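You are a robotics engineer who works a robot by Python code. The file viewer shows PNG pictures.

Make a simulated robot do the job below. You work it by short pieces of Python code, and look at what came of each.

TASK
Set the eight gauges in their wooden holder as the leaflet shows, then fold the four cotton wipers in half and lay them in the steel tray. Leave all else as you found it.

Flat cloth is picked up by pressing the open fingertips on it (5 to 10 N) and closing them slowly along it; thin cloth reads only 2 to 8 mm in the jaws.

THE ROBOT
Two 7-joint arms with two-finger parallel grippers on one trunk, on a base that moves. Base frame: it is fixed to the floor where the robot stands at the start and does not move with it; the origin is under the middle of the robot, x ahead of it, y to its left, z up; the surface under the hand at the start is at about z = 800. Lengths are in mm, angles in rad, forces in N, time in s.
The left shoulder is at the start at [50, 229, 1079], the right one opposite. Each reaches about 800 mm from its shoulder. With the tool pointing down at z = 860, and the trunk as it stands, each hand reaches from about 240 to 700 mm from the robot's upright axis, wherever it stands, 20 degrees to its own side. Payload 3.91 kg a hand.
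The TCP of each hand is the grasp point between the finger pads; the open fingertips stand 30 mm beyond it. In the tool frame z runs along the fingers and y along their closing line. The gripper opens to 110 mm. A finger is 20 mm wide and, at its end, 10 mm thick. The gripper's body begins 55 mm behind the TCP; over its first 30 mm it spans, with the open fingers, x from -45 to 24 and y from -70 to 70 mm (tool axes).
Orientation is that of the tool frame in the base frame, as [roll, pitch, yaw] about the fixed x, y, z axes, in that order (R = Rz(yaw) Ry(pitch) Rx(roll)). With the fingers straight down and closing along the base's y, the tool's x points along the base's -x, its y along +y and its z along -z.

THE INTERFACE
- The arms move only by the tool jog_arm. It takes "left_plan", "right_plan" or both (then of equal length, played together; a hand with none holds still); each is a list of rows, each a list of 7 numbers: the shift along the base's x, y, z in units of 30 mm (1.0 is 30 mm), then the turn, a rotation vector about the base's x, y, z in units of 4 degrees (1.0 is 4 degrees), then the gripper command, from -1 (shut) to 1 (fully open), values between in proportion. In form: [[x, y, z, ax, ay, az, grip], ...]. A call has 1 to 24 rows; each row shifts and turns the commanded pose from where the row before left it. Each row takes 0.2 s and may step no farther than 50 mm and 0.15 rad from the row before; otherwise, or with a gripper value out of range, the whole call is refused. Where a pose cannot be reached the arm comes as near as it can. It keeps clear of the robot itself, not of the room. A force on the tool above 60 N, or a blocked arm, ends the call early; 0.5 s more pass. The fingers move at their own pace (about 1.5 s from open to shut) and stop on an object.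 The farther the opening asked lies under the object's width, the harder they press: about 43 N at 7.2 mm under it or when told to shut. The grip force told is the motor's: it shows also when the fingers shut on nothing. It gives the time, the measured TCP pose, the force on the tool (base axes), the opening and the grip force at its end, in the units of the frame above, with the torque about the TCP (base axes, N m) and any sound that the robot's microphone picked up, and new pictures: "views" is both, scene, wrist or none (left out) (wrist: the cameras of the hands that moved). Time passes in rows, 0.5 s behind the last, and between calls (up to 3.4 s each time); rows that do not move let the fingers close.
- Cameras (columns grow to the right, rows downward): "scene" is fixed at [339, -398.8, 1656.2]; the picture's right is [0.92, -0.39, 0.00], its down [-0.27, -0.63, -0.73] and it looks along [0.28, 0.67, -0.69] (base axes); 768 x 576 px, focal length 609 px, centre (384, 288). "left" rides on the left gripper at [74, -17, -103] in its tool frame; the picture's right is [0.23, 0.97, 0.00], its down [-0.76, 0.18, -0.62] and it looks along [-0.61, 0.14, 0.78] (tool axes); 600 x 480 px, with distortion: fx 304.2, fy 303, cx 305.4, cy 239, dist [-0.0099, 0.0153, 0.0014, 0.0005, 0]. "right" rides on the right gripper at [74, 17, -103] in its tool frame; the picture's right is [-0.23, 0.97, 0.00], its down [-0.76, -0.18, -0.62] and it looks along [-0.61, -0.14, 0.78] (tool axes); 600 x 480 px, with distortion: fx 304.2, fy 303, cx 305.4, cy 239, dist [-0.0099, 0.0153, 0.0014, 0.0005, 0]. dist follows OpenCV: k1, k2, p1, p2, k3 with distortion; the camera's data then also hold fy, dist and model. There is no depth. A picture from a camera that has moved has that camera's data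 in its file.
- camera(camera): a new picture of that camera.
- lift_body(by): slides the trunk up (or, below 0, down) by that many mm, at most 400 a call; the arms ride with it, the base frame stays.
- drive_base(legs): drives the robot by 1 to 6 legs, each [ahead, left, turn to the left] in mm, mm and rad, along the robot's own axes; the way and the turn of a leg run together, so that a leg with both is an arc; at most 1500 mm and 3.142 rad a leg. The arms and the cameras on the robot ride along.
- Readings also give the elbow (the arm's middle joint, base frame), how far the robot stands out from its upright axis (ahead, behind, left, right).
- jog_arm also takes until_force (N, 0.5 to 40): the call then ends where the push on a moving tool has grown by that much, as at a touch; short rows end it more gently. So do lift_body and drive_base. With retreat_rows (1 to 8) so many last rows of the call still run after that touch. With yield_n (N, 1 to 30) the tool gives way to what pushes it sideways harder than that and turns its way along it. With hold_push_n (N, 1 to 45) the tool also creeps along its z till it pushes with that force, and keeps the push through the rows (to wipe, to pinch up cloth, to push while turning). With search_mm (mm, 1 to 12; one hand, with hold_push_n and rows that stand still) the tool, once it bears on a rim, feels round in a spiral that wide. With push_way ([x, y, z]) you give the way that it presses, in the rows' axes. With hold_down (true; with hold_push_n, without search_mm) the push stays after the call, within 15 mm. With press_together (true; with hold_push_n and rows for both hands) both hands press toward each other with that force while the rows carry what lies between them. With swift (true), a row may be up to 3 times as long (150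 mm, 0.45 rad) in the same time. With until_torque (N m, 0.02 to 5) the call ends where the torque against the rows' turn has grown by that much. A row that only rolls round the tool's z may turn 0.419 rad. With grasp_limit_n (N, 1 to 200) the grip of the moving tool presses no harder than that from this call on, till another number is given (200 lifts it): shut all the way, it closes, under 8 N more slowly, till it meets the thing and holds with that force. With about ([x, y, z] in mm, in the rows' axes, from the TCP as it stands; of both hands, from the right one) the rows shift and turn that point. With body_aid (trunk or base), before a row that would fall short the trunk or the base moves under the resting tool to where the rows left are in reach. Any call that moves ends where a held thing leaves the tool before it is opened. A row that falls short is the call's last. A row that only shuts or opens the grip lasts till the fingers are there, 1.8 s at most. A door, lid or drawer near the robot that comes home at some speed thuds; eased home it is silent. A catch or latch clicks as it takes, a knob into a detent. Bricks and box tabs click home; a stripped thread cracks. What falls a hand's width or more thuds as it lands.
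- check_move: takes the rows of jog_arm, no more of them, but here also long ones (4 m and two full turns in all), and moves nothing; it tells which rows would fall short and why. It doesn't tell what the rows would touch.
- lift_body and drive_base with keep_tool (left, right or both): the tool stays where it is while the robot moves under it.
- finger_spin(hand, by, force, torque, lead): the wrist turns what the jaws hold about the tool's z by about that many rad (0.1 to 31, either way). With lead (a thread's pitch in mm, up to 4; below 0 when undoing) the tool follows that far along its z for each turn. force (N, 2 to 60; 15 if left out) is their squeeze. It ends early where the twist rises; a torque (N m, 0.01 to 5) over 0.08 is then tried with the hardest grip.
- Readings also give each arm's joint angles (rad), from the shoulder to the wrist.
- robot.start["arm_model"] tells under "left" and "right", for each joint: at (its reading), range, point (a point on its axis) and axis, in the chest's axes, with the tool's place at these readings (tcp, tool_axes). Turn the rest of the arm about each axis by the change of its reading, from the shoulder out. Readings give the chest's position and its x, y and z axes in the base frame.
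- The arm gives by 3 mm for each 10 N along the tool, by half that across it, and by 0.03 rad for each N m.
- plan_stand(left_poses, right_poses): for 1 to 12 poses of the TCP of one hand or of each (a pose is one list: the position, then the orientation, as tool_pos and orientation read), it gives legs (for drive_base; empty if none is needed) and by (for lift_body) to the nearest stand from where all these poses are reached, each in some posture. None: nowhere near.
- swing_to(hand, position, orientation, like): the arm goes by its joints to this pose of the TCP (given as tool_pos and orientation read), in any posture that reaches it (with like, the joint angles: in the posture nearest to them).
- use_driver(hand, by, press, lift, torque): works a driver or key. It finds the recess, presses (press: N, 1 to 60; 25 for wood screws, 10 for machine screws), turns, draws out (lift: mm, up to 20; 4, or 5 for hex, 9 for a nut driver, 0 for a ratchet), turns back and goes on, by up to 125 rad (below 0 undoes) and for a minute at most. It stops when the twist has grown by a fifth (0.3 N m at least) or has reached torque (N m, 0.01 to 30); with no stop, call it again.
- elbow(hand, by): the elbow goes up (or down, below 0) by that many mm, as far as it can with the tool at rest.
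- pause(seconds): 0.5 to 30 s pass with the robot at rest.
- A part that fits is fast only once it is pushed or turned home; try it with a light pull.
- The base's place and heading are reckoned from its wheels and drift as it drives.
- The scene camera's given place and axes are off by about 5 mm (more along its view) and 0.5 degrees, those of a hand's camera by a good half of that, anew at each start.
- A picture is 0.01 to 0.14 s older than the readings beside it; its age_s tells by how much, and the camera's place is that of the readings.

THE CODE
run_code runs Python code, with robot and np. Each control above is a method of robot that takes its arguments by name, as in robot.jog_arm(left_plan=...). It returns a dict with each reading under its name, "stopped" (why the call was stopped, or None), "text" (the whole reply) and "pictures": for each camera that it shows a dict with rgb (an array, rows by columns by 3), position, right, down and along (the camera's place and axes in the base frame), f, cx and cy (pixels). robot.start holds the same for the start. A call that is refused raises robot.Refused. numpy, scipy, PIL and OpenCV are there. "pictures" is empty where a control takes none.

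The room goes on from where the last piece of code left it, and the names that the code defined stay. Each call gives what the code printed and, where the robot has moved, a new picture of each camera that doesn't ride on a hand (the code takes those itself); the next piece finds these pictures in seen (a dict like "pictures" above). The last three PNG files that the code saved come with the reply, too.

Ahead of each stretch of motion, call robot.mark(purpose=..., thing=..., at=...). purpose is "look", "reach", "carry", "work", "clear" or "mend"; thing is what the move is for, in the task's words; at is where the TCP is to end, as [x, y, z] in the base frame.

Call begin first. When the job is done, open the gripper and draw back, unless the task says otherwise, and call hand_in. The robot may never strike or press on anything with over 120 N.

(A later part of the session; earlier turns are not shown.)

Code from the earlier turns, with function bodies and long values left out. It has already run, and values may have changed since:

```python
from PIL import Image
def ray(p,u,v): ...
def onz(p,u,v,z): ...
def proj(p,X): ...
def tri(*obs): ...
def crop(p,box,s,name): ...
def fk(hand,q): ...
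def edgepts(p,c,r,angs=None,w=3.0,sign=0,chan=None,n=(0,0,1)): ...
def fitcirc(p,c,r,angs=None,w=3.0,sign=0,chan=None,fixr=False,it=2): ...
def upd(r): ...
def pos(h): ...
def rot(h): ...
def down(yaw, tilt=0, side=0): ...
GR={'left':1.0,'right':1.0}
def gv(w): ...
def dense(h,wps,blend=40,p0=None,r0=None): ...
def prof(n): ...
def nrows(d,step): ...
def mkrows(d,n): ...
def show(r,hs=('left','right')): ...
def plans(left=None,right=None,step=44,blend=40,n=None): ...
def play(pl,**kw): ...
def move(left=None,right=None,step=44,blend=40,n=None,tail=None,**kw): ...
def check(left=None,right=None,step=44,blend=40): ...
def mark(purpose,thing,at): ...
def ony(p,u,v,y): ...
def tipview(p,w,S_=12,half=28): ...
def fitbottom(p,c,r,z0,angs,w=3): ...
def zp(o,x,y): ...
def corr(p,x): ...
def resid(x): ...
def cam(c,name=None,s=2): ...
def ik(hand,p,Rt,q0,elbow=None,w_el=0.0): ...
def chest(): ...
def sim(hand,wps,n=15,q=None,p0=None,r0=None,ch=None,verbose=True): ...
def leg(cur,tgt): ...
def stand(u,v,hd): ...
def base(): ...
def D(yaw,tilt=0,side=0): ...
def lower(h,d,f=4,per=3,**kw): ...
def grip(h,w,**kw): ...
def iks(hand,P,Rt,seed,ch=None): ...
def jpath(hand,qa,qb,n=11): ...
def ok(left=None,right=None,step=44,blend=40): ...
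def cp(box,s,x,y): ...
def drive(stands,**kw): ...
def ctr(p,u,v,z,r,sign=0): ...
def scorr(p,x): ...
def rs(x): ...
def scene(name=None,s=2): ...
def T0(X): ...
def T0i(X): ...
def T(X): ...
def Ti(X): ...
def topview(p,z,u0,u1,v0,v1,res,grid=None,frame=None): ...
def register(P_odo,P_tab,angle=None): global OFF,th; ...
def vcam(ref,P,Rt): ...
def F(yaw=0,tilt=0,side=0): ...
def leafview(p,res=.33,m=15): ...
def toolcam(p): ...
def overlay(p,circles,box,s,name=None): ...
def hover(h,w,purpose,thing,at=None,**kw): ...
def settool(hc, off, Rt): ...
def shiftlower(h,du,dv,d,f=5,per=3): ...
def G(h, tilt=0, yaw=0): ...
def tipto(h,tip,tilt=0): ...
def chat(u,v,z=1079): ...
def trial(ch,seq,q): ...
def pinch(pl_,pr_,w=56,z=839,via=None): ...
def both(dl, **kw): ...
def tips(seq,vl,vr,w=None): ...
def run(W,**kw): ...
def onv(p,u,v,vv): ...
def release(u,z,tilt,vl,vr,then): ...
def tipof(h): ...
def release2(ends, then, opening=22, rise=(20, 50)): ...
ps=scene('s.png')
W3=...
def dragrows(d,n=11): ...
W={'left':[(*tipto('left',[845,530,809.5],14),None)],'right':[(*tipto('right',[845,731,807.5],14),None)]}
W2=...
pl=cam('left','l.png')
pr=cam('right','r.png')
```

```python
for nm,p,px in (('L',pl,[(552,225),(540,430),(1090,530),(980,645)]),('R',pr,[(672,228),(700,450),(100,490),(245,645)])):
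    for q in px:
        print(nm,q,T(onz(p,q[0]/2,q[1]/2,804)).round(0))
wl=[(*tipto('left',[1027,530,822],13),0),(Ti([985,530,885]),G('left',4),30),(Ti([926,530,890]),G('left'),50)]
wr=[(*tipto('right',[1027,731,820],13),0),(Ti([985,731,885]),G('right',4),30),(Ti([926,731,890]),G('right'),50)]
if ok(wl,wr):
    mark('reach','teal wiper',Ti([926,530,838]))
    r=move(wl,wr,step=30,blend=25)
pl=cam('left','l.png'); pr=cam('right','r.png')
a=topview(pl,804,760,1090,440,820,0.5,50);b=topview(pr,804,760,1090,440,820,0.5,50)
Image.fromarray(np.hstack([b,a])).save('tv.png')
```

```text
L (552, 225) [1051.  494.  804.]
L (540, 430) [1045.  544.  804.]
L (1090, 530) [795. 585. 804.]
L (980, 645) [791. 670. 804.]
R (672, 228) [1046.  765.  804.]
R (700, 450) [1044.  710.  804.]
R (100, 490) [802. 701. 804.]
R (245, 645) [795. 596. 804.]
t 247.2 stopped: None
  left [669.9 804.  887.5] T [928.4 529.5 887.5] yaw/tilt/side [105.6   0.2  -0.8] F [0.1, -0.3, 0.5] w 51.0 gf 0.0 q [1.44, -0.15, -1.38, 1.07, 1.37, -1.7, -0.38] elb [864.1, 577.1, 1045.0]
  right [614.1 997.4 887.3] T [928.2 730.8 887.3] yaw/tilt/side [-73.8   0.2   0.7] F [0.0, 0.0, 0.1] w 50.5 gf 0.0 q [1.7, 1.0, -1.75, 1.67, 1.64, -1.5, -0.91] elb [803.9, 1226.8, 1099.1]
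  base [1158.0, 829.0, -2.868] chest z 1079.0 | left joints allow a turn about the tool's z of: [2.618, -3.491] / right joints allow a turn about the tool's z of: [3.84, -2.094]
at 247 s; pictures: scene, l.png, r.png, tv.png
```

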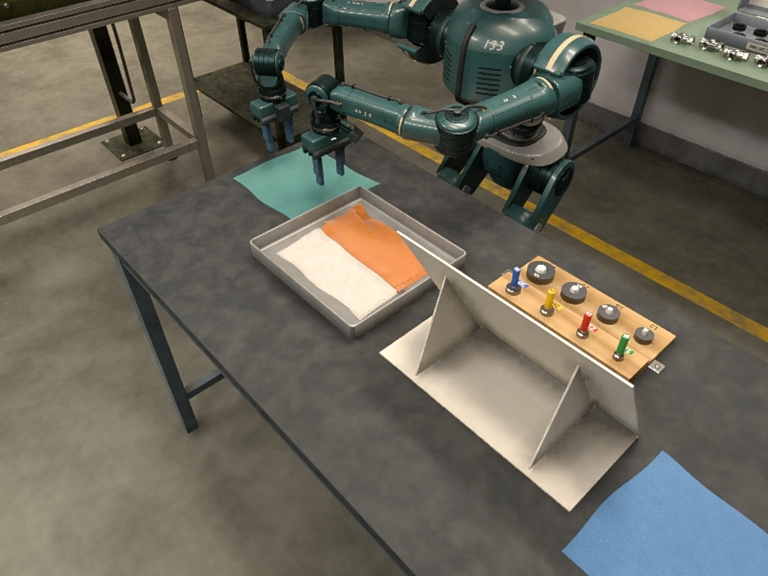

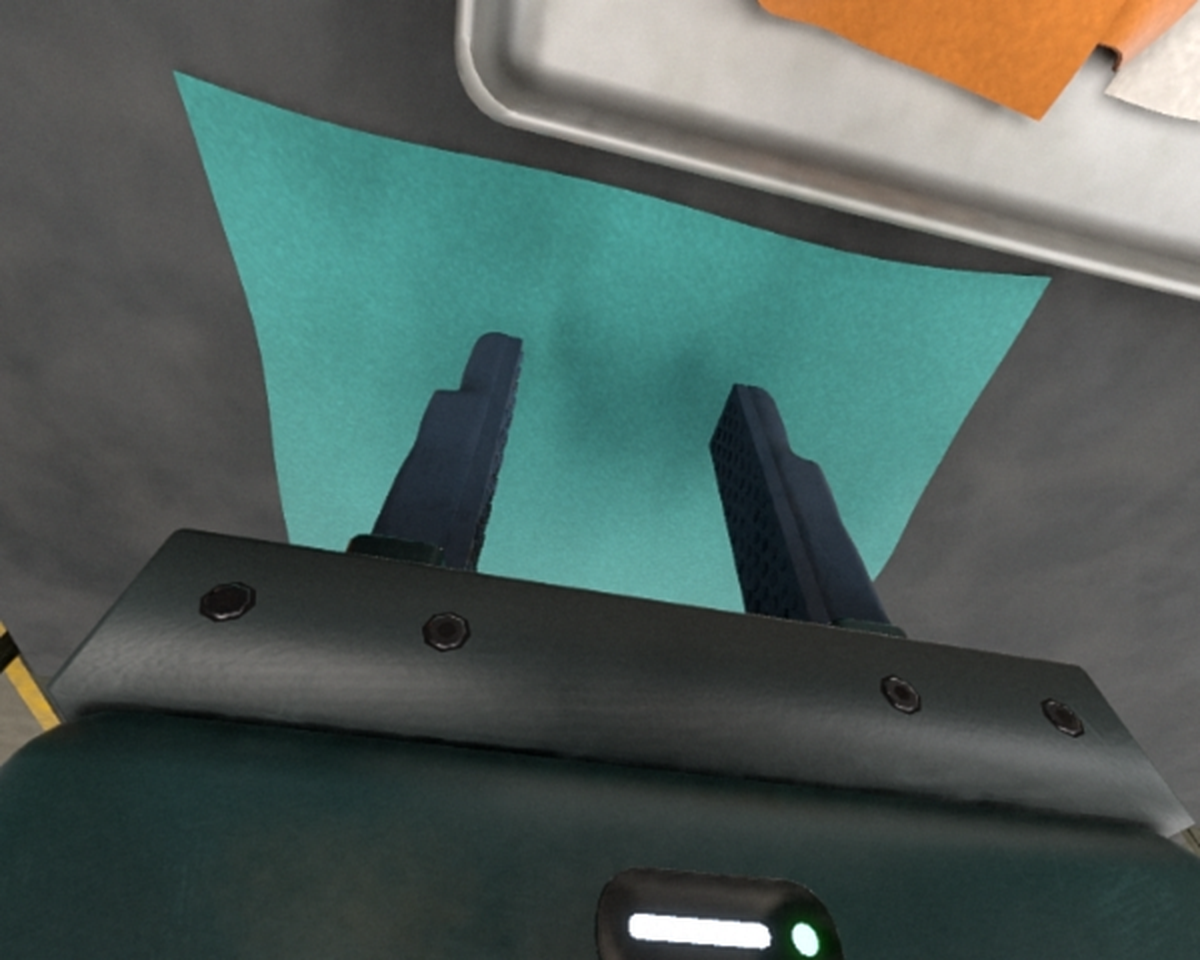

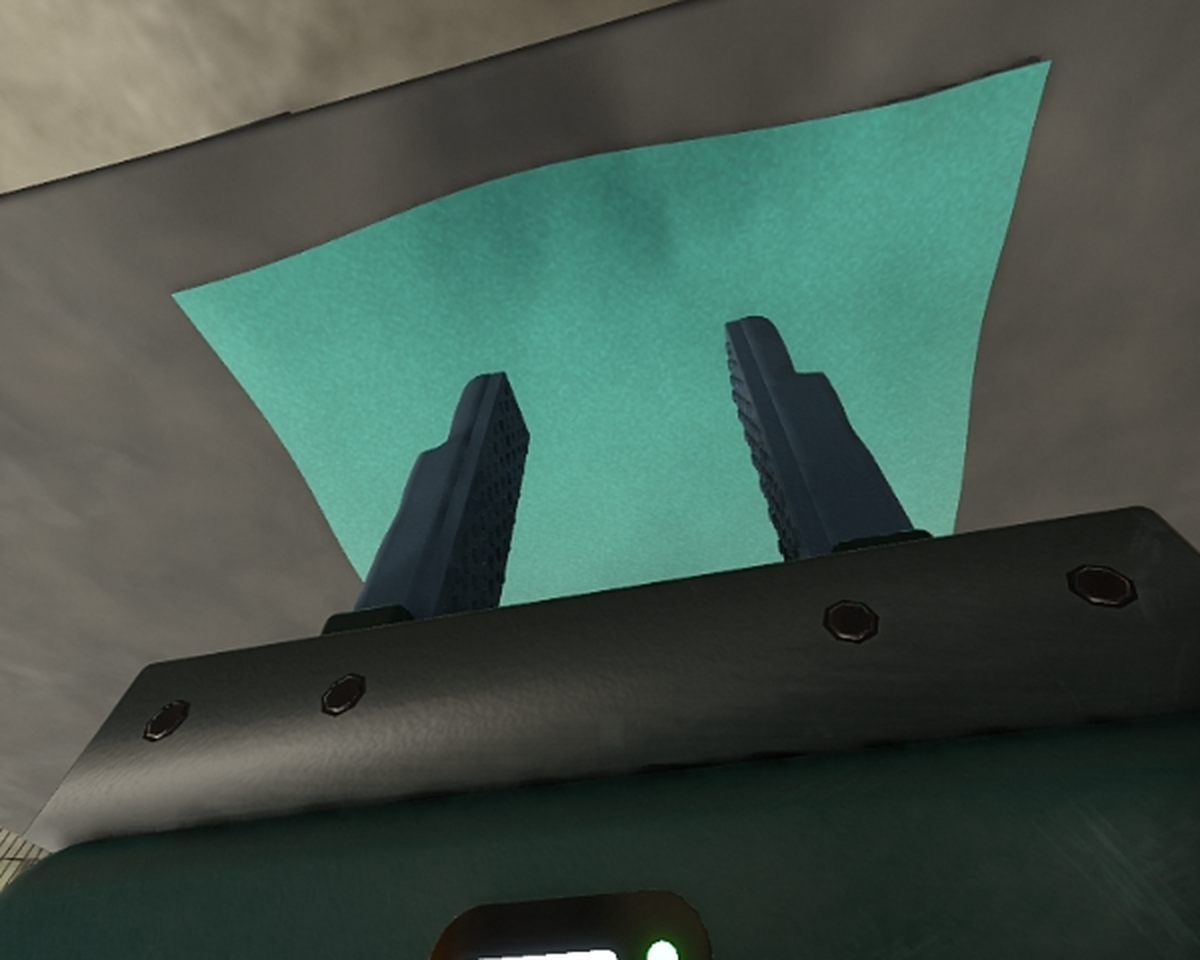

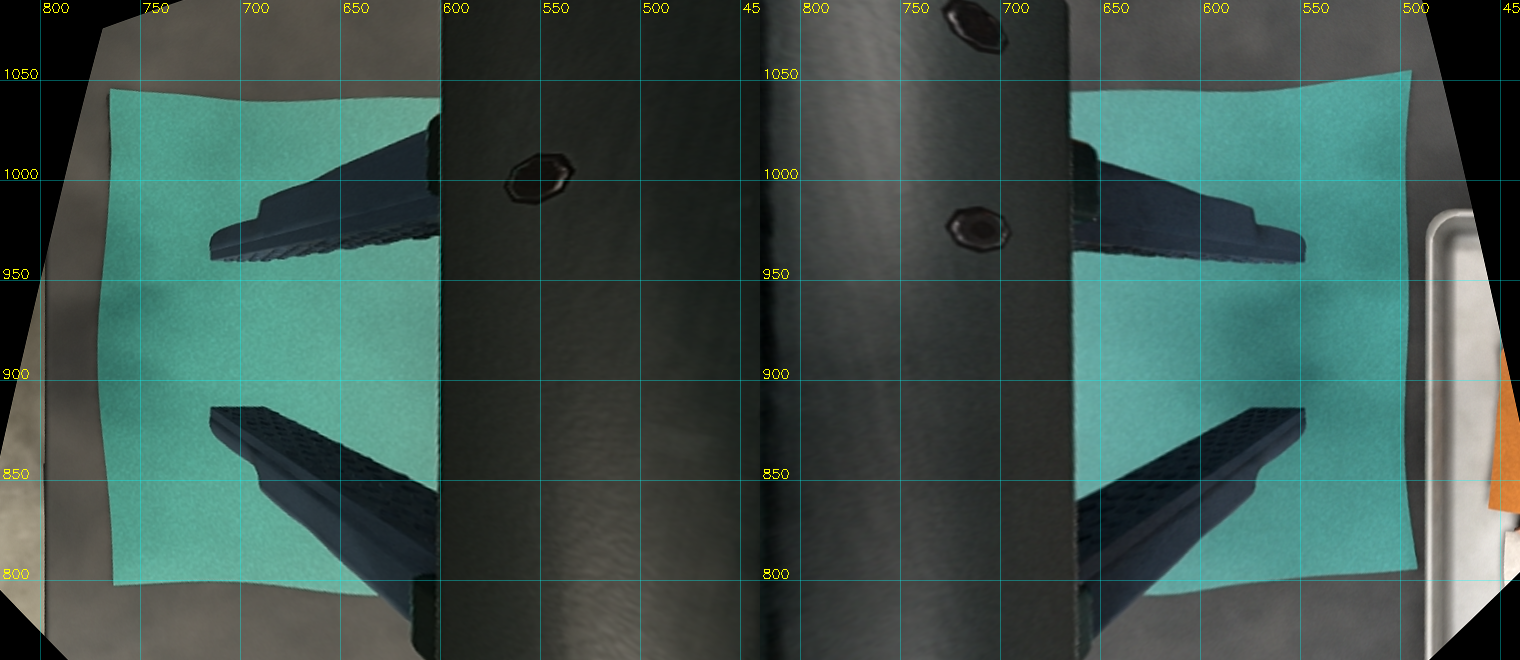

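```python
mark('reach','teal wiper',Ti([928,530,838]))
r=pinch((928,530),(921.5,735),w=50,z=838)
pl=cam('left','l.png'); pr=cam('right','r.png')
```

```text
t 248.1 stopped: None
  left [669.2 805.  837.8] T [928.  530.7 837.8] yaw/tilt/side [106.1  -0.2   0.3] F [0.3, -0.4, 0.8] w 51.0 gf 0.0 q [1.36, -0.15, -1.43, 1.06, 1.3, -1.62, -0.37] elb [866.8, 579.0, 1019.0]
  right [605.9 999.8 838.2] T [921.  735.4 838.2] yaw/tilt/side [-73.8  -0.1   0.4] F [-0.1, -0.1, -0.1] w 50.5 gf 0.0 q [1.6, 0.98, -1.77, 1.63, 1.58, -1.4, -0.93] elb [799.0, 1221.9, 1081.0]
  base [1158.0, 829.0, -2.868] chest z 1079.1 | left joints allow a turn about the tool's z of: [2.618, -3.491] / right joints allow a turn about the tool's z of: [3.84, -1.92]
t 251.8 stopped: None
  left [670.3 805.2 835.5] T [929.1 530.6 835.5] yaw/tilt/side [105.9  -0.    0.2] F [2.1, -0.4, 6.4] w 0.0 gf 24.7 q [1.36, -0.15, -1.43, 1.06, 1.3, -1.61, -0.38] elb [868.1, 579.0, 1017.0]
  right [606.2 998.5 831.6] T [920.9 734.1 831.6] yaw/tilt/side [-73.6  -0.2  -0.1] F [-0.7, -0.8, 6.4] w 2.4 gf 26.2 q [1.58, 0.97, -1.77, 1.63, 1.56, -1.38, -0.93] elb [798.8, 1222.0, 1077.0]
  base [1158.0, 829.0, -2.868] chest z 1079.1 | left joints allow a turn about the tool's z of: [2.618, -3.491] / right joints allow a turn about the tool's z of: [3.84, -1.92]
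at 252 s; pictures: scene, l.png, r.png
```

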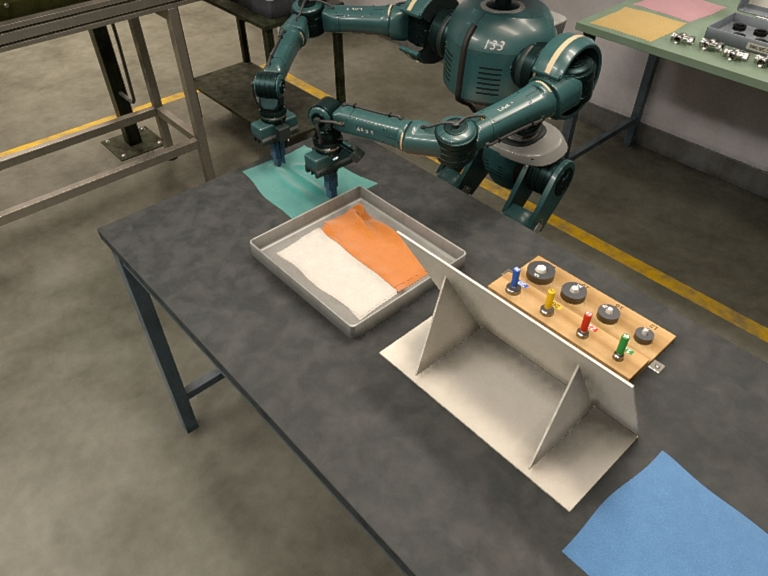

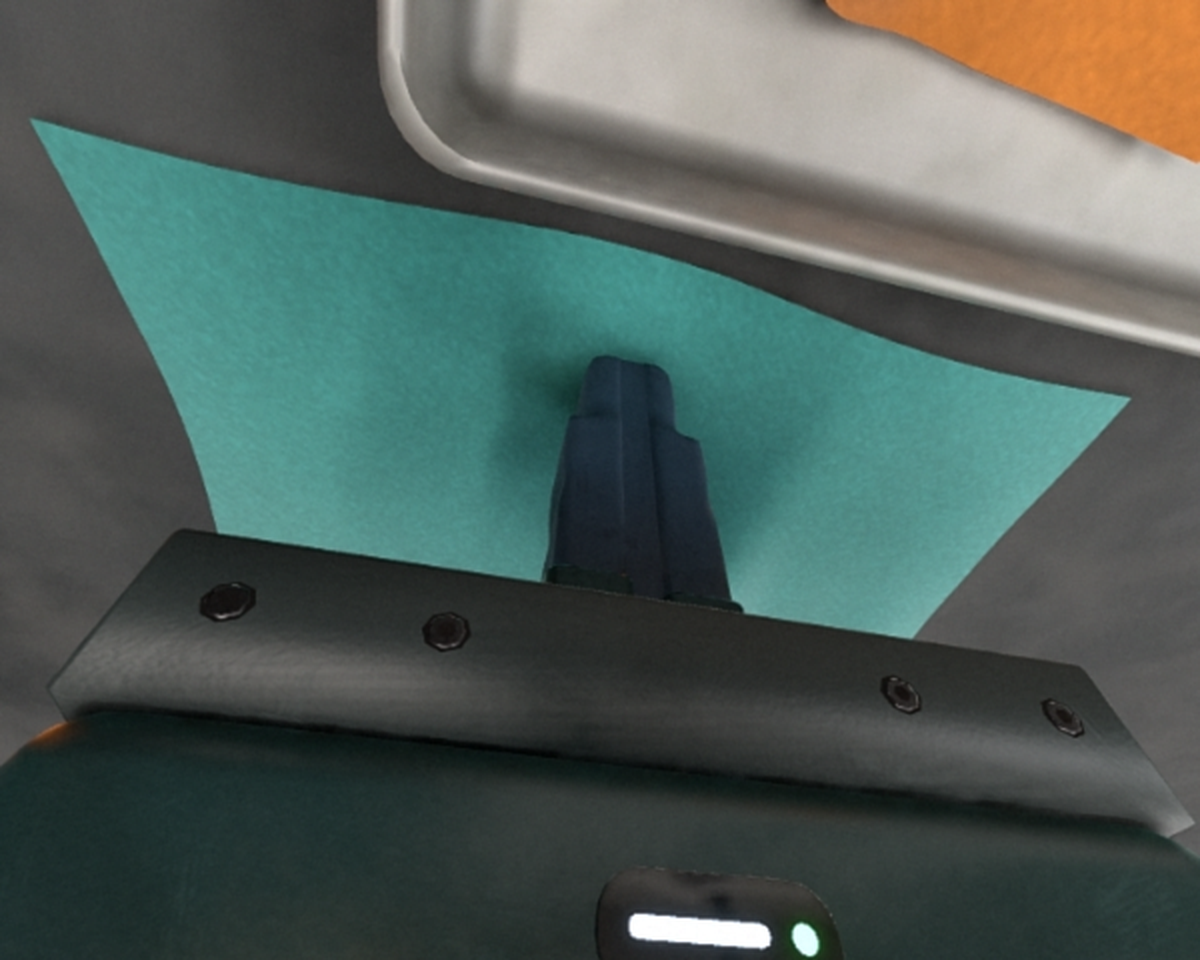

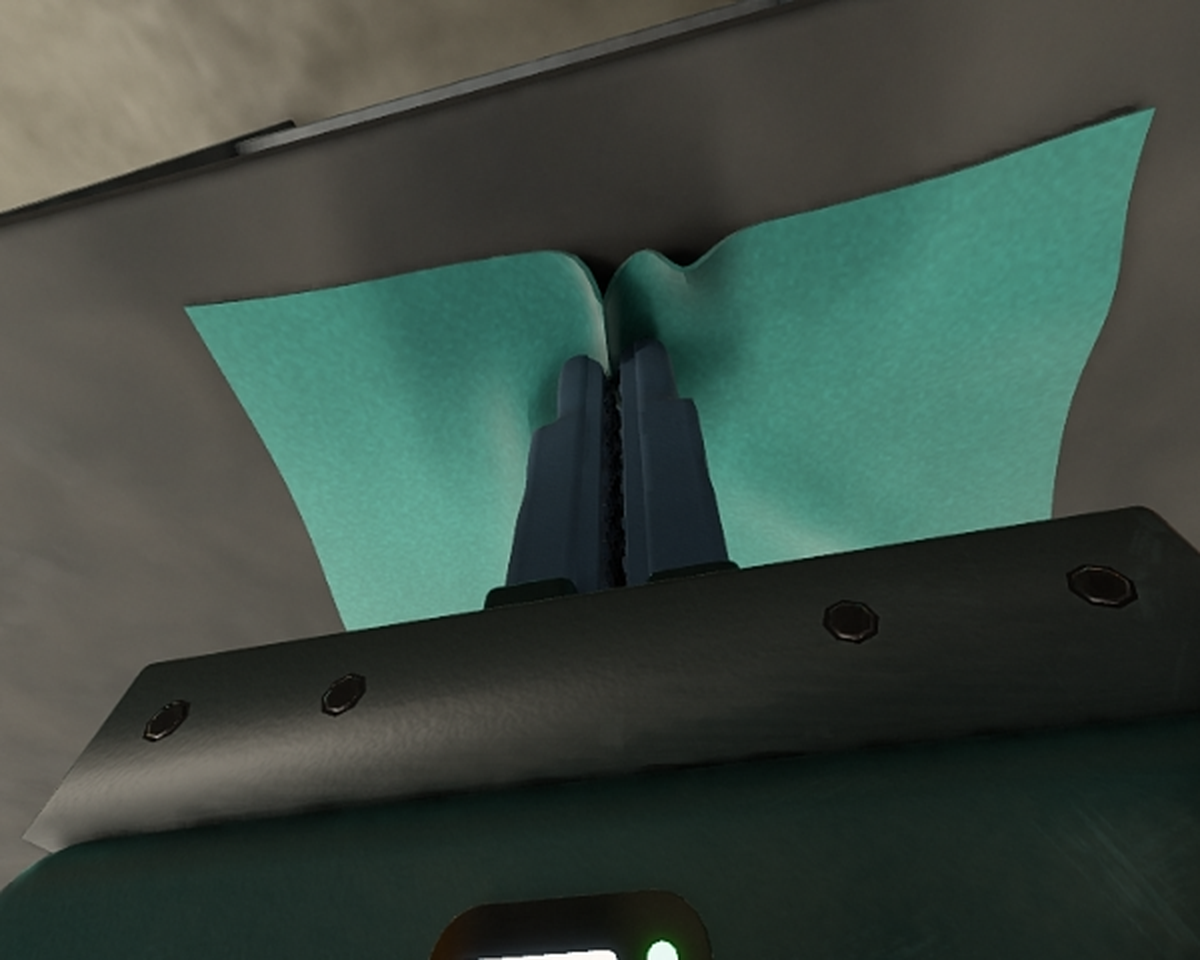

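```python
a=topview(pl,804,760,1090,440,820,0.5,50);b=topview(pr,804,760,1090,440,820,0.5,50)
Image.fromarray(np.hstack([b,a])).save('tv.png')
for nm,p,px in (('L',pl,[(31,118),(1131,398)]),('R',pr,[(1155,108),(185,307)])):
    for q in px:
        print(nm,q,T(onz(p,q[0]/2,q[1]/2,804)).round(1))
print(r['text'][:1200])
```

```text
L (31, 118) [1050.7  498.4  804. ]
L (1131, 398) [805.1 504.  804. ]
R (1155, 108) [1024.6  769.   804. ]
R (185, 307) [833.9 775.4 804. ]
time: 251.8
left_tool_pos: [670.3, 805.2, 835.5]
left_orientation: [3.138, 0.0, -1.293]
left_force: [2.1, -0.4, 6.4]
left_mean force: [1.37, -0.15, 6.41]
left_ft_torque: [0.02, -0.02, 0.01]
left_grip_width: 0.0
left_grasp_force: 24.7
left_joint angles: [1.356, -0.15, -1.431, 1.061, 1.299, -1.614, -0.377]
left_elbow: [868.1, 579.0, 1017.0]
right_tool_pos: [606.2, 998.5, 831.6]
right_orientation: [-3.14, -0.003, 1.857]
right_force: [-0.7, -0.8, 6.4]
right_mean force: [-0.07, 0.04, 5.85]
right_ft_torque: [0.03, 0.01, 0.05]
right_grip_width: 2.4
right_grasp_force: 26.2
right_joint angles: [1.583, 0.974, -1.77, 1.628, 1.562, -1.382, -0.929]
right_elbow: [798.8, 1222.0, 1077.0]
left joints allow a turn about the tool's z of: [2.618, -3.491]
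right joints allow a turn about the tool's z of: [3.84, -1.92]
trunk travel left (down, up): [-298.0, 205.0]
robot x, y, heading: [1158.0, 829.0, -2.868]
stands out: [540.0, 300.0, 300.0, 540.0]
chest position: [1159.3, 829.5, 1079.1]
chest axes: [[-0.963, -0.2694, 0.0011], [0.2694, -0.963, -0.0005], [0.0012, -0.0002, 1.0]]
at 252 s; pictures: tv.png
```

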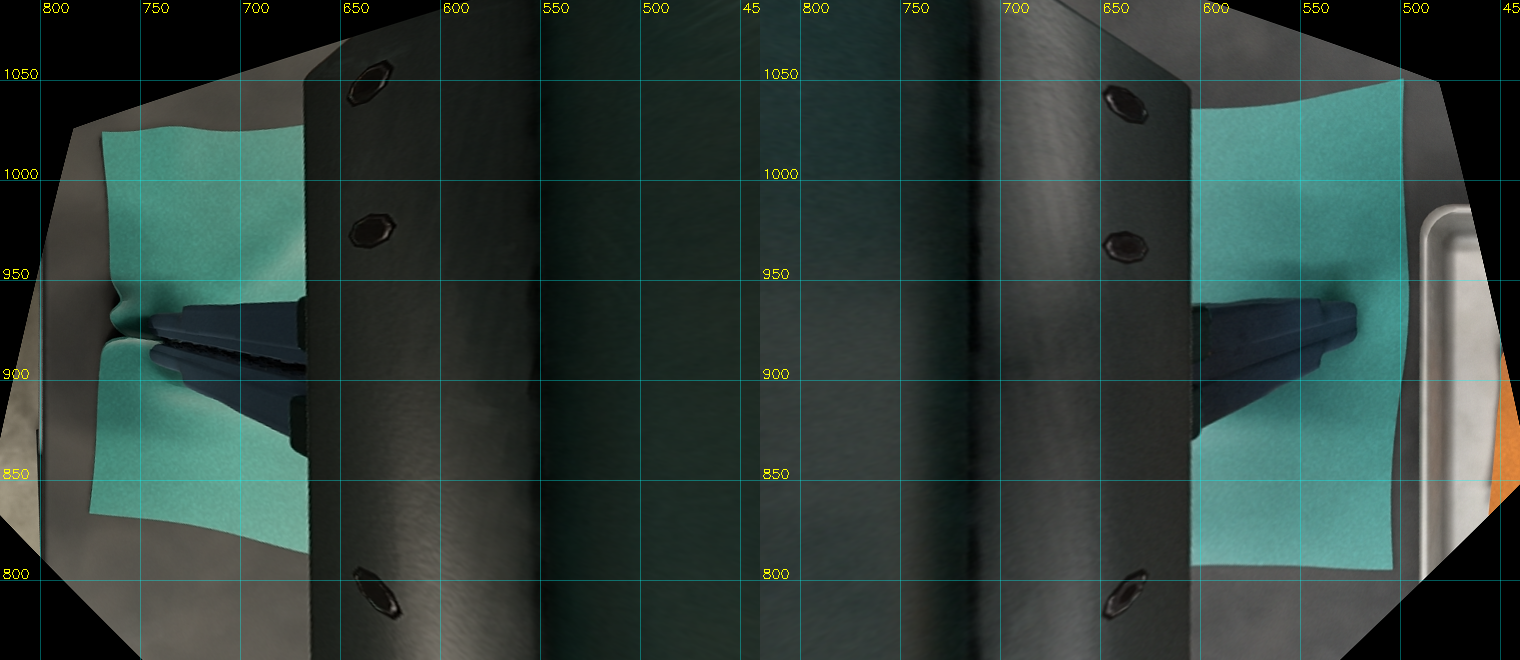

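```python
mark('mend','teal wiper (left pinch missed)',Ti([928,532,835]))
wl=[(Ti([928.5,531,843]),G('left'),0),(Ti([928,532,845]),G('left'),58),(Ti([927.5,533,838]),G('left'),58)]
p0=pos('left'); d1=(Ti([928.5,531,844])-p0)/30; d2=(Ti([927.5,533,838])-Ti([928.5,531,844]))/30
rows=[[*d1,0,0,0,-1],[0]*6+[gv(58)],[*d2,0,0,0,gv(58)]]
r=play({'left_plan':rows})
w=58
rows=[[0]*6+[gv(w)]]*5+[[0]*6+[gv(x)] for x in np.linspace(w,0,13)[1:]]+[[0]*6+[-1]]*2
r=play({'left_plan':rows},hold_push_n=8.5)
pl=cam('left','l.png'); pr=cam('right','r.png')
a=topview(pl,804,760,1090,440,820,0.5,50);b=topview(pr,804,760,1090,440,820,0.5,50)
Image.fromarray(np.hstack([b,a])).save('tv.png')
```

```text
t 253.6 stopped: None
  left [667.7 805.1 835.3] T [926.6 531.2 835.3] yaw/tilt/side [106.   -0.1   0.2] F [1.1, -2.7, 4.6] w 57.8 gf 0.2 q [1.36, -0.16, -1.43, 1.04, 1.3, -1.61, -0.39] elb [868.2, 582.1, 1016.9]
  base [1158.0, 829.0, -2.868] chest z 1079.2 | left joints allow a turn about the tool's z of: [2.618, -3.491]
t 260.0 stopped: None
  left [666.6 805.9 835.6] T [925.8 532.3 835.6] yaw/tilt/side [105.9  -0.    0.9] F [-3.6, -1.1, 7.9] w 2.4 gf 26.7 q [1.36, -0.16, -1.43, 1.05, 1.28, -1.61, -0.38] elb [868.2, 582.1, 1016.9]
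  base [1158.0, 829.0, -2.868] chest z 1079.2 | left joints allow a turn about the tool's z of: [2.618, -3.491]
at 260 s; pictures: scene, l.png, r.png, tv.png
```

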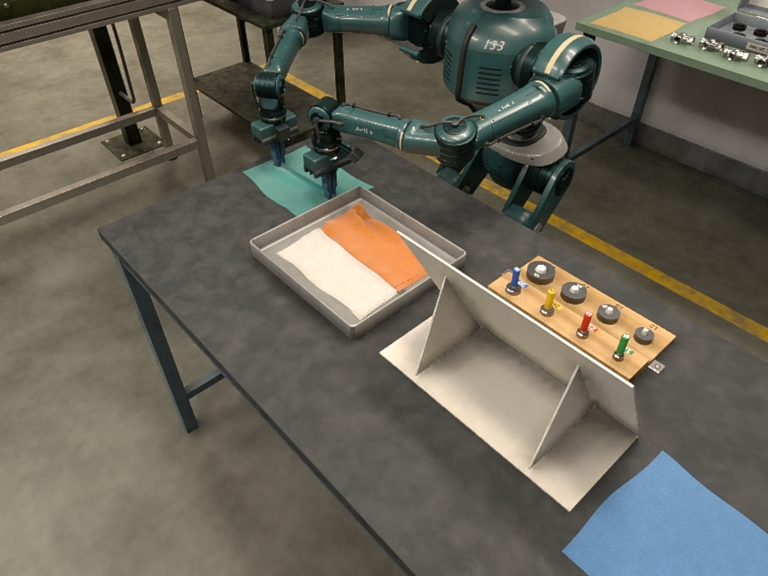

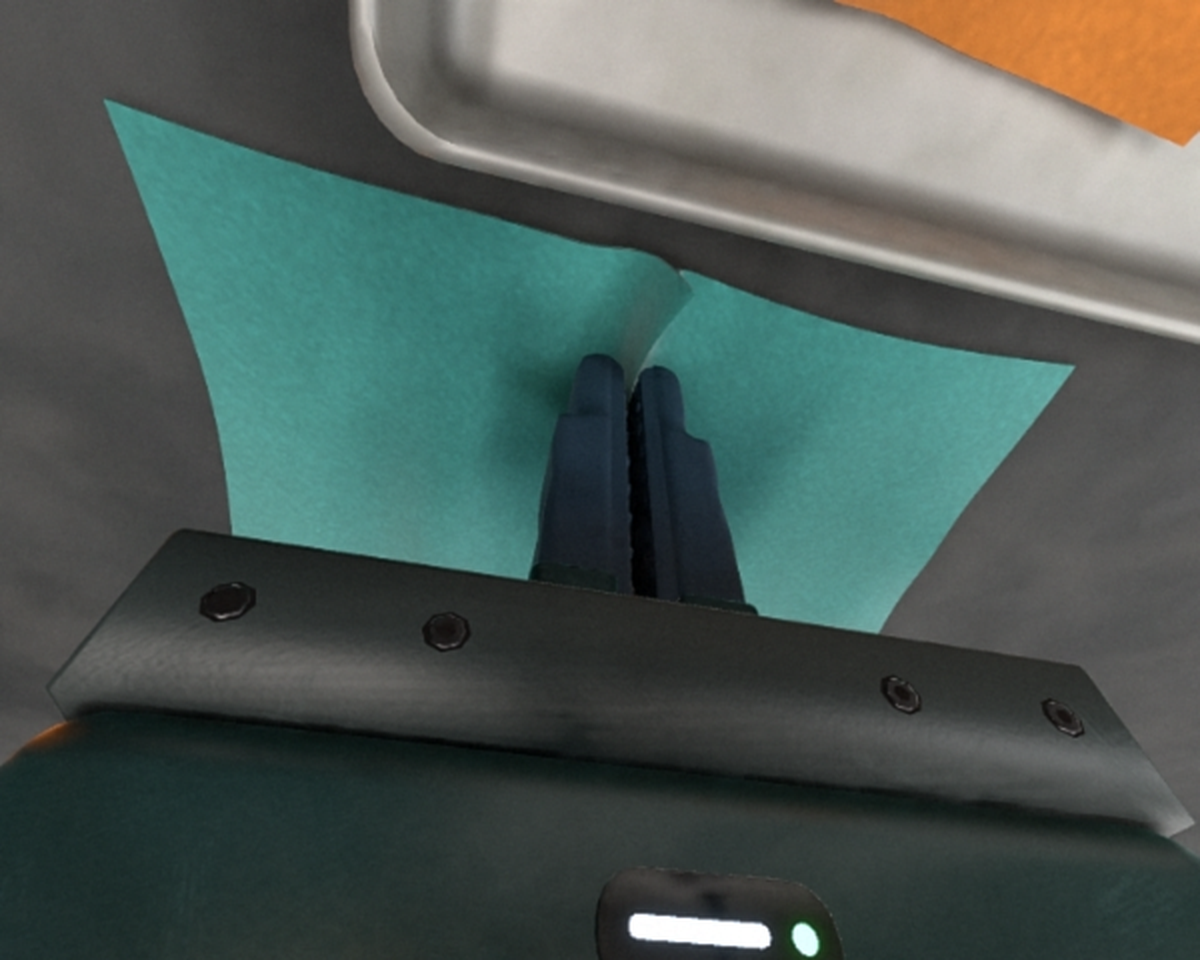

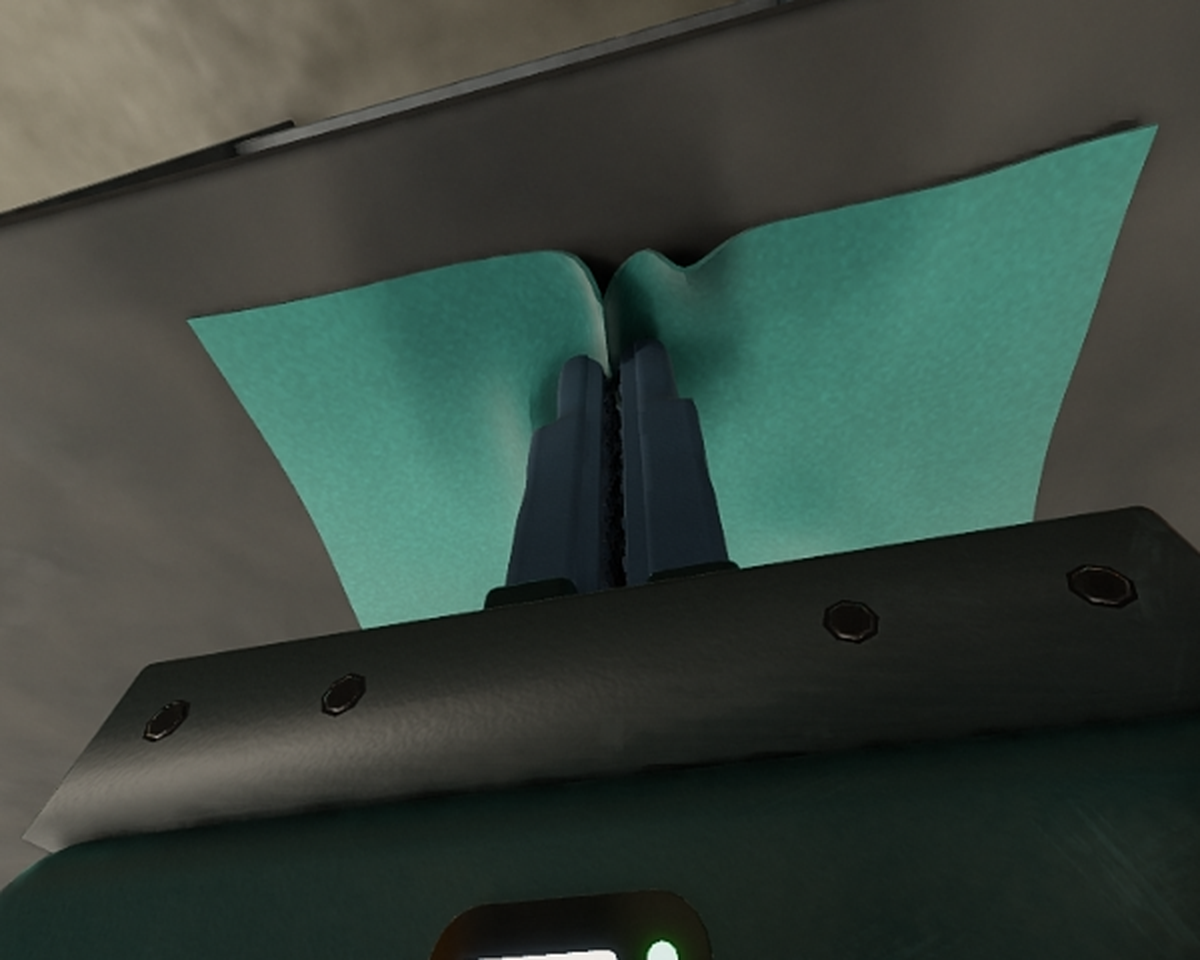

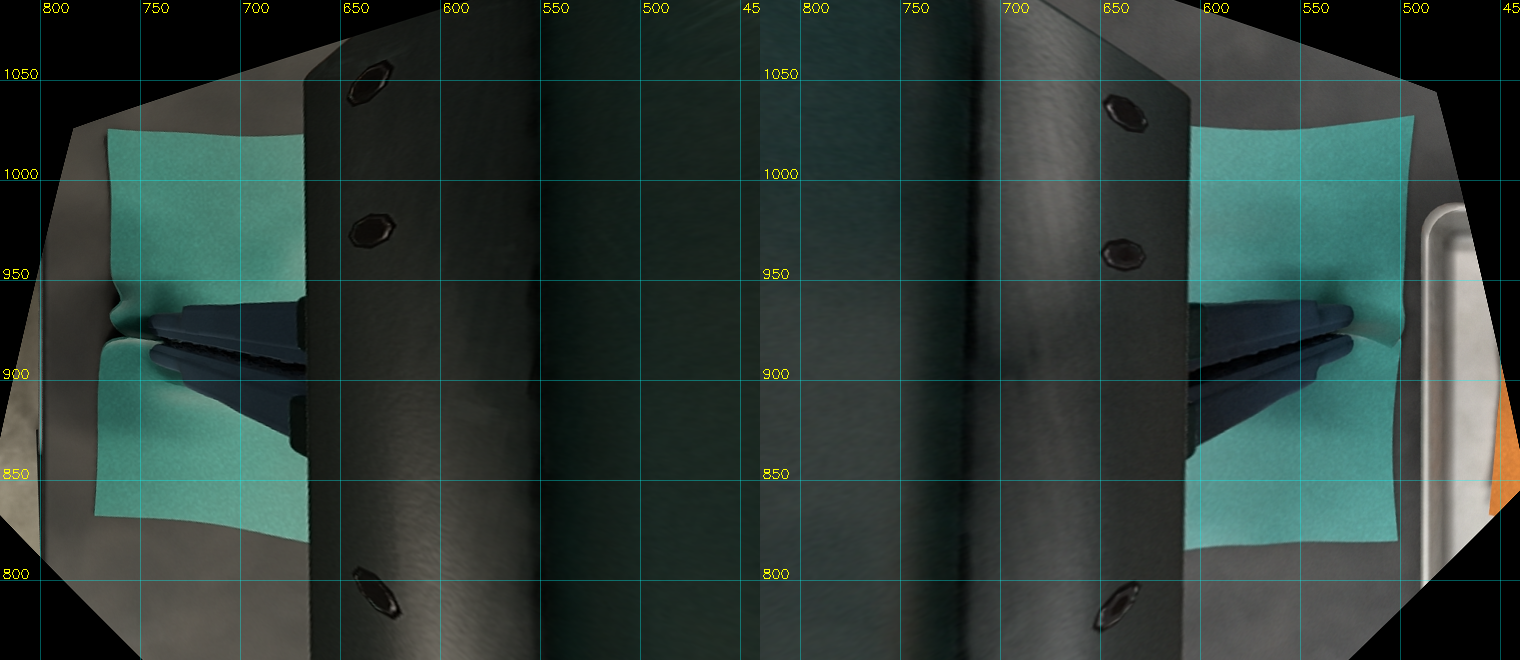

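```python
GR['left']=GR['right']=-1
wl=[(Ti([925,533,880]),G('left'),None),(Ti([922,533,1005]),G('left'),None)]
wr=[(Ti([922,733.5,878]),G('right'),None),(Ti([922,733,1003]),G('right'),None)]
if ok(wl,wr):
    mark('work','teal wiper (fold in half)',wl[-1][0])
    r=move(wl,wr,step=24)
pl=cam('left','l.png'); pr=cam('right','r.png'); ps=scene(); crop(ps,(200,60,440,240),5,'c.png')
```

```text
t 262.2 stopped: None
  left [ 664.4  806.1 1001.1] T [ 923.7  533.1 1001.1] yaw/tilt/side [106.2  -0.3  -0.6] F [0.1, -0.4, 0.5] w 2.4 gf 26.1 q [1.7, -0.2, -1.36, 0.93, 1.58, -1.8, -0.41] elb [864.1, 594.0, 1124.1]
  right [608.1 998.7 998.9] T [922.8 733.7 998.9] yaw/tilt/side [-74.3  -0.1   0.2] F [-0.1, -0.2, 0.0] w 2.4 gf 25.8 q [1.87, 0.96, -1.65, 1.59, 1.75, -1.74, -0.93] elb [803.9, 1220.1, 1136.0]
  base [1158.0, 829.0, -2.868] chest z 1079.9 | left joints allow a turn about the tool's z of: [2.443, -3.316] / right joints allow a turn about the tool's z of: [4.014, -2.094]
at 264 s; pictures: scene, l.png, r.png, c.png
```

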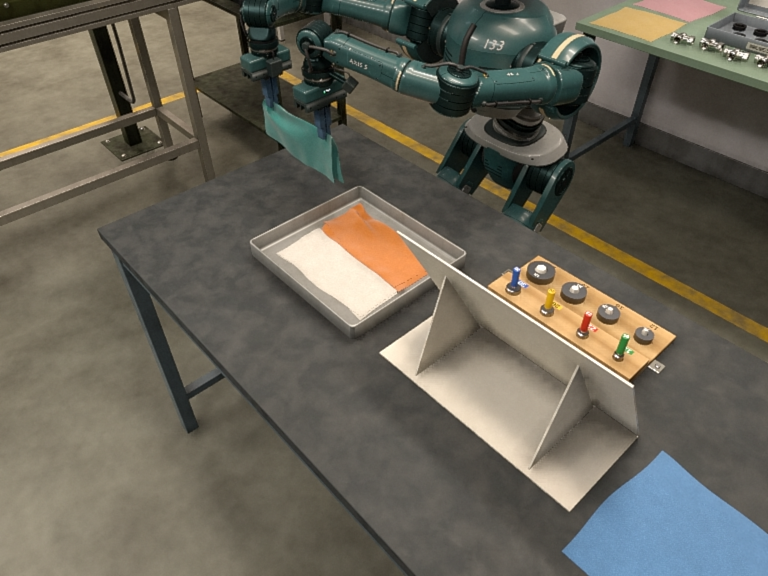

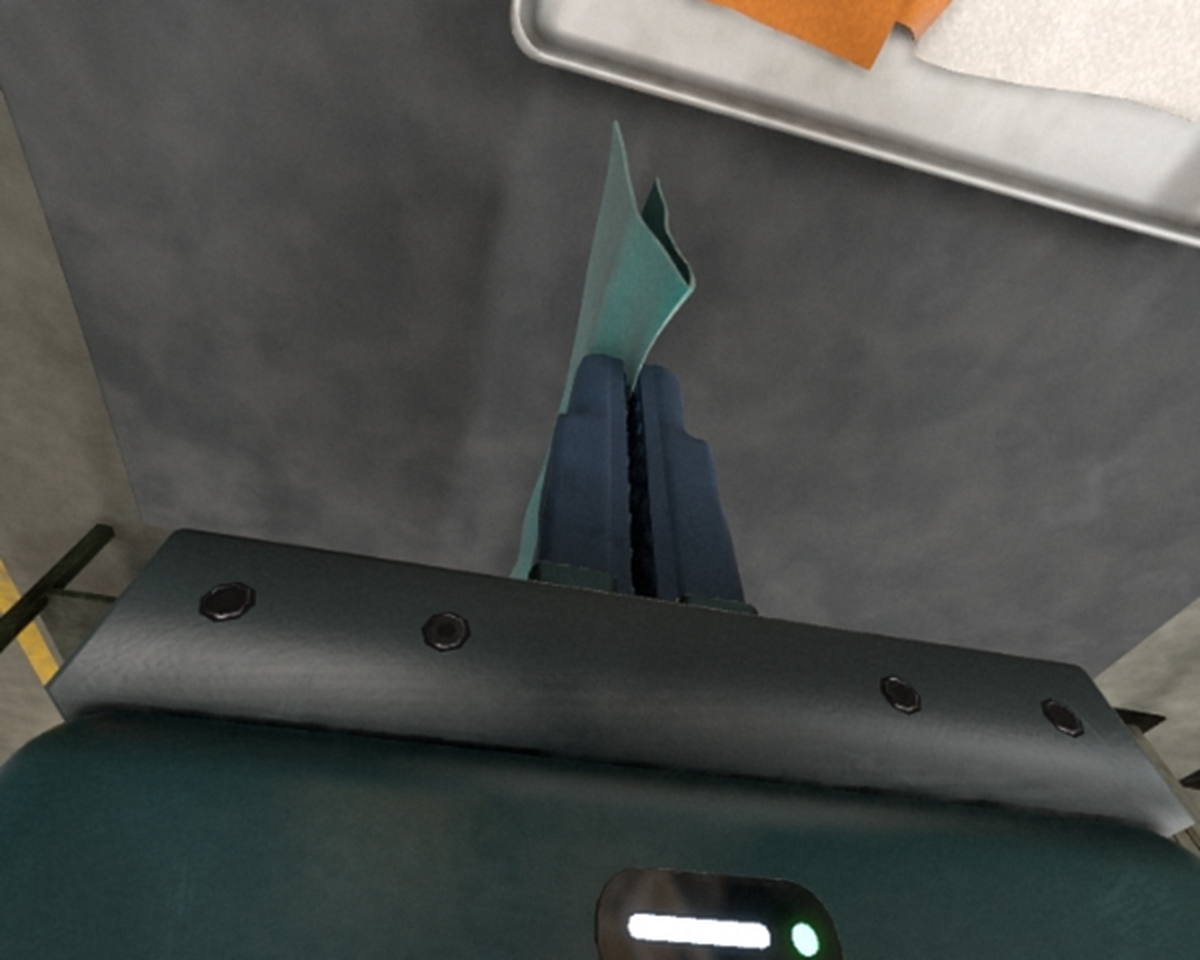

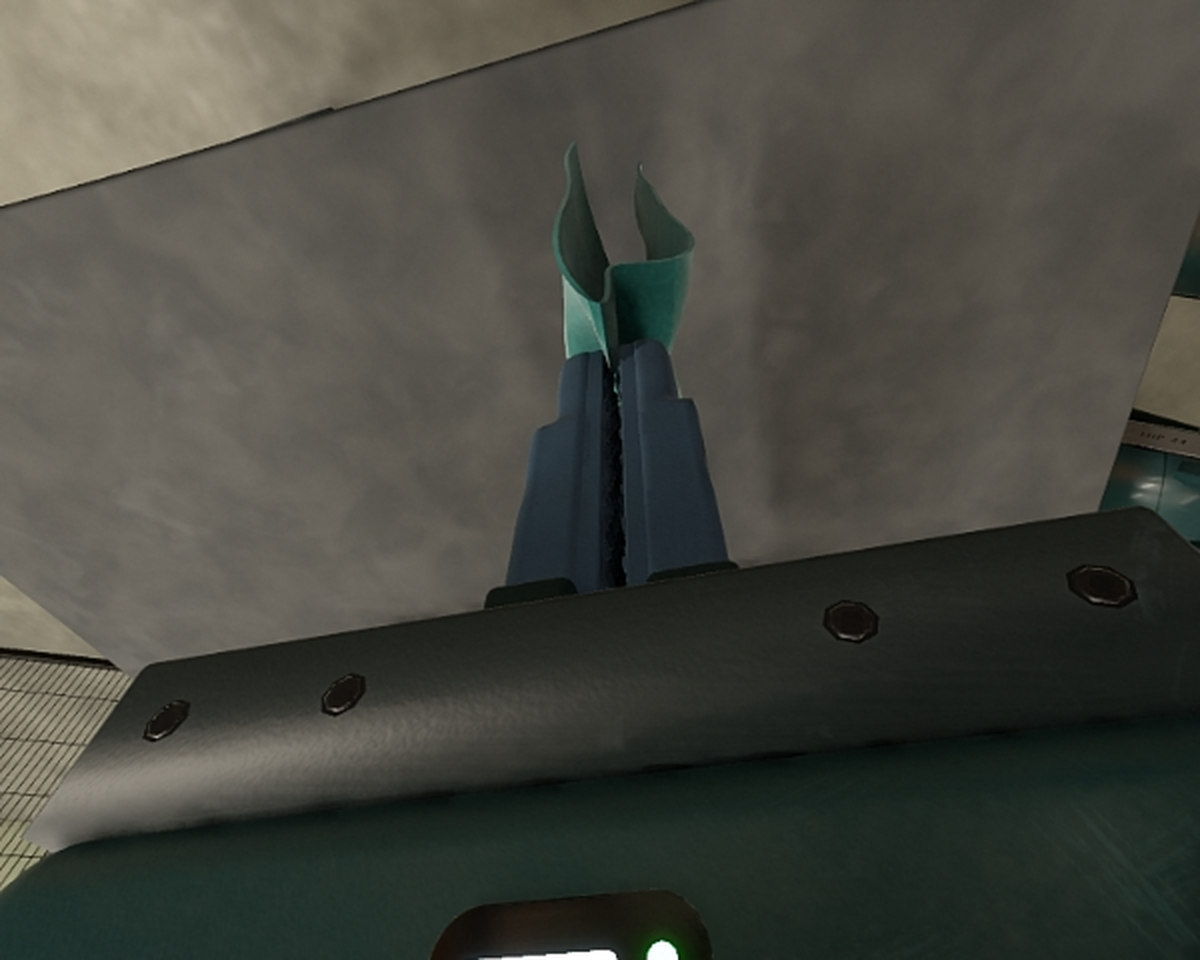

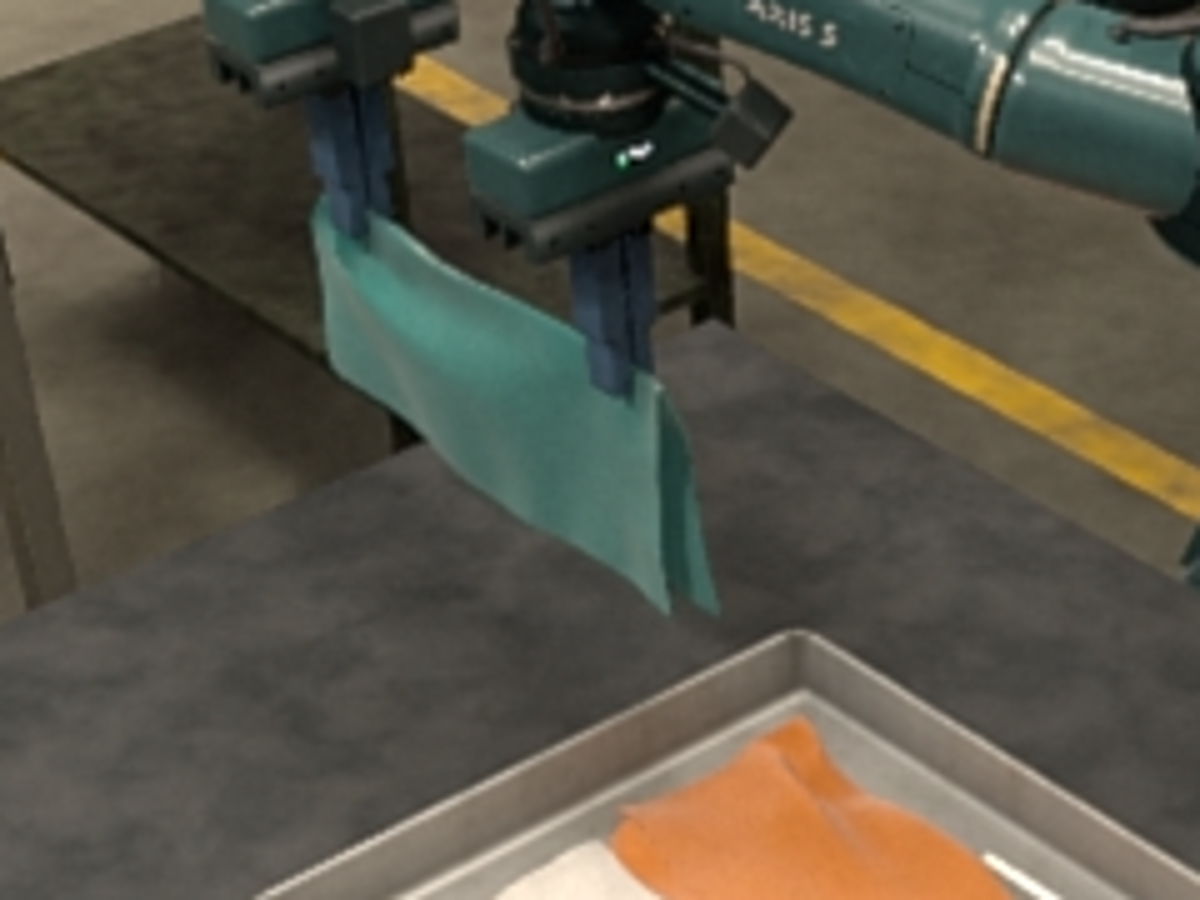

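```python
VL,VR=203,403.5
W=tips([(815,980,28,None),(692,955,42,None)],VL,VR)
mark('carry','teal wiper',W['left'][-1][0])
r=run(W,step=32,blend=50)
pl=cam('left','l.png'); pr=cam('right','r.png'); ps=scene(); crop(ps,(230,130,470,340),5,'c.png')
print(tipof('left'),tipof('right'))
```

```text
t 267.6 stopped: None
  left [551.5 430.3 979.2] T [711.4 203.1 979.2] yaw/tilt/side [106.   -0.1  42. ] F [0.4, 0.0, 0.0] w 2.4 gf 26.2 q [1.56, 0.6, -1.41, 1.26, 1.04, -1.14, -0.83] elb [956.0, 371.8, 1079.1]
  right [496.5 623.6 976.9] T [711.9 404.1 976.9] yaw/tilt/side [-74.    0.1 -42.1] F [-0.3, -0.2, -0.9] w 2.4 gf 25.8 q [1.72, -0.04, -1.74, 0.84, 1.19, -1.09, -0.55] elb [762.9, 922.9, 1122.0]
  base [1158.1, 829.0, -2.868] chest z 1079.4 | left joints allow a turn about the tool's z of: [2.269, -4.887] / right joints allow a turn about the tool's z of: [3.665, -2.443]
[691.3 203.1 956.9] [691.8 404.  954.6]
at 269 s; pictures: scene, l.png, r.png, c.png
```

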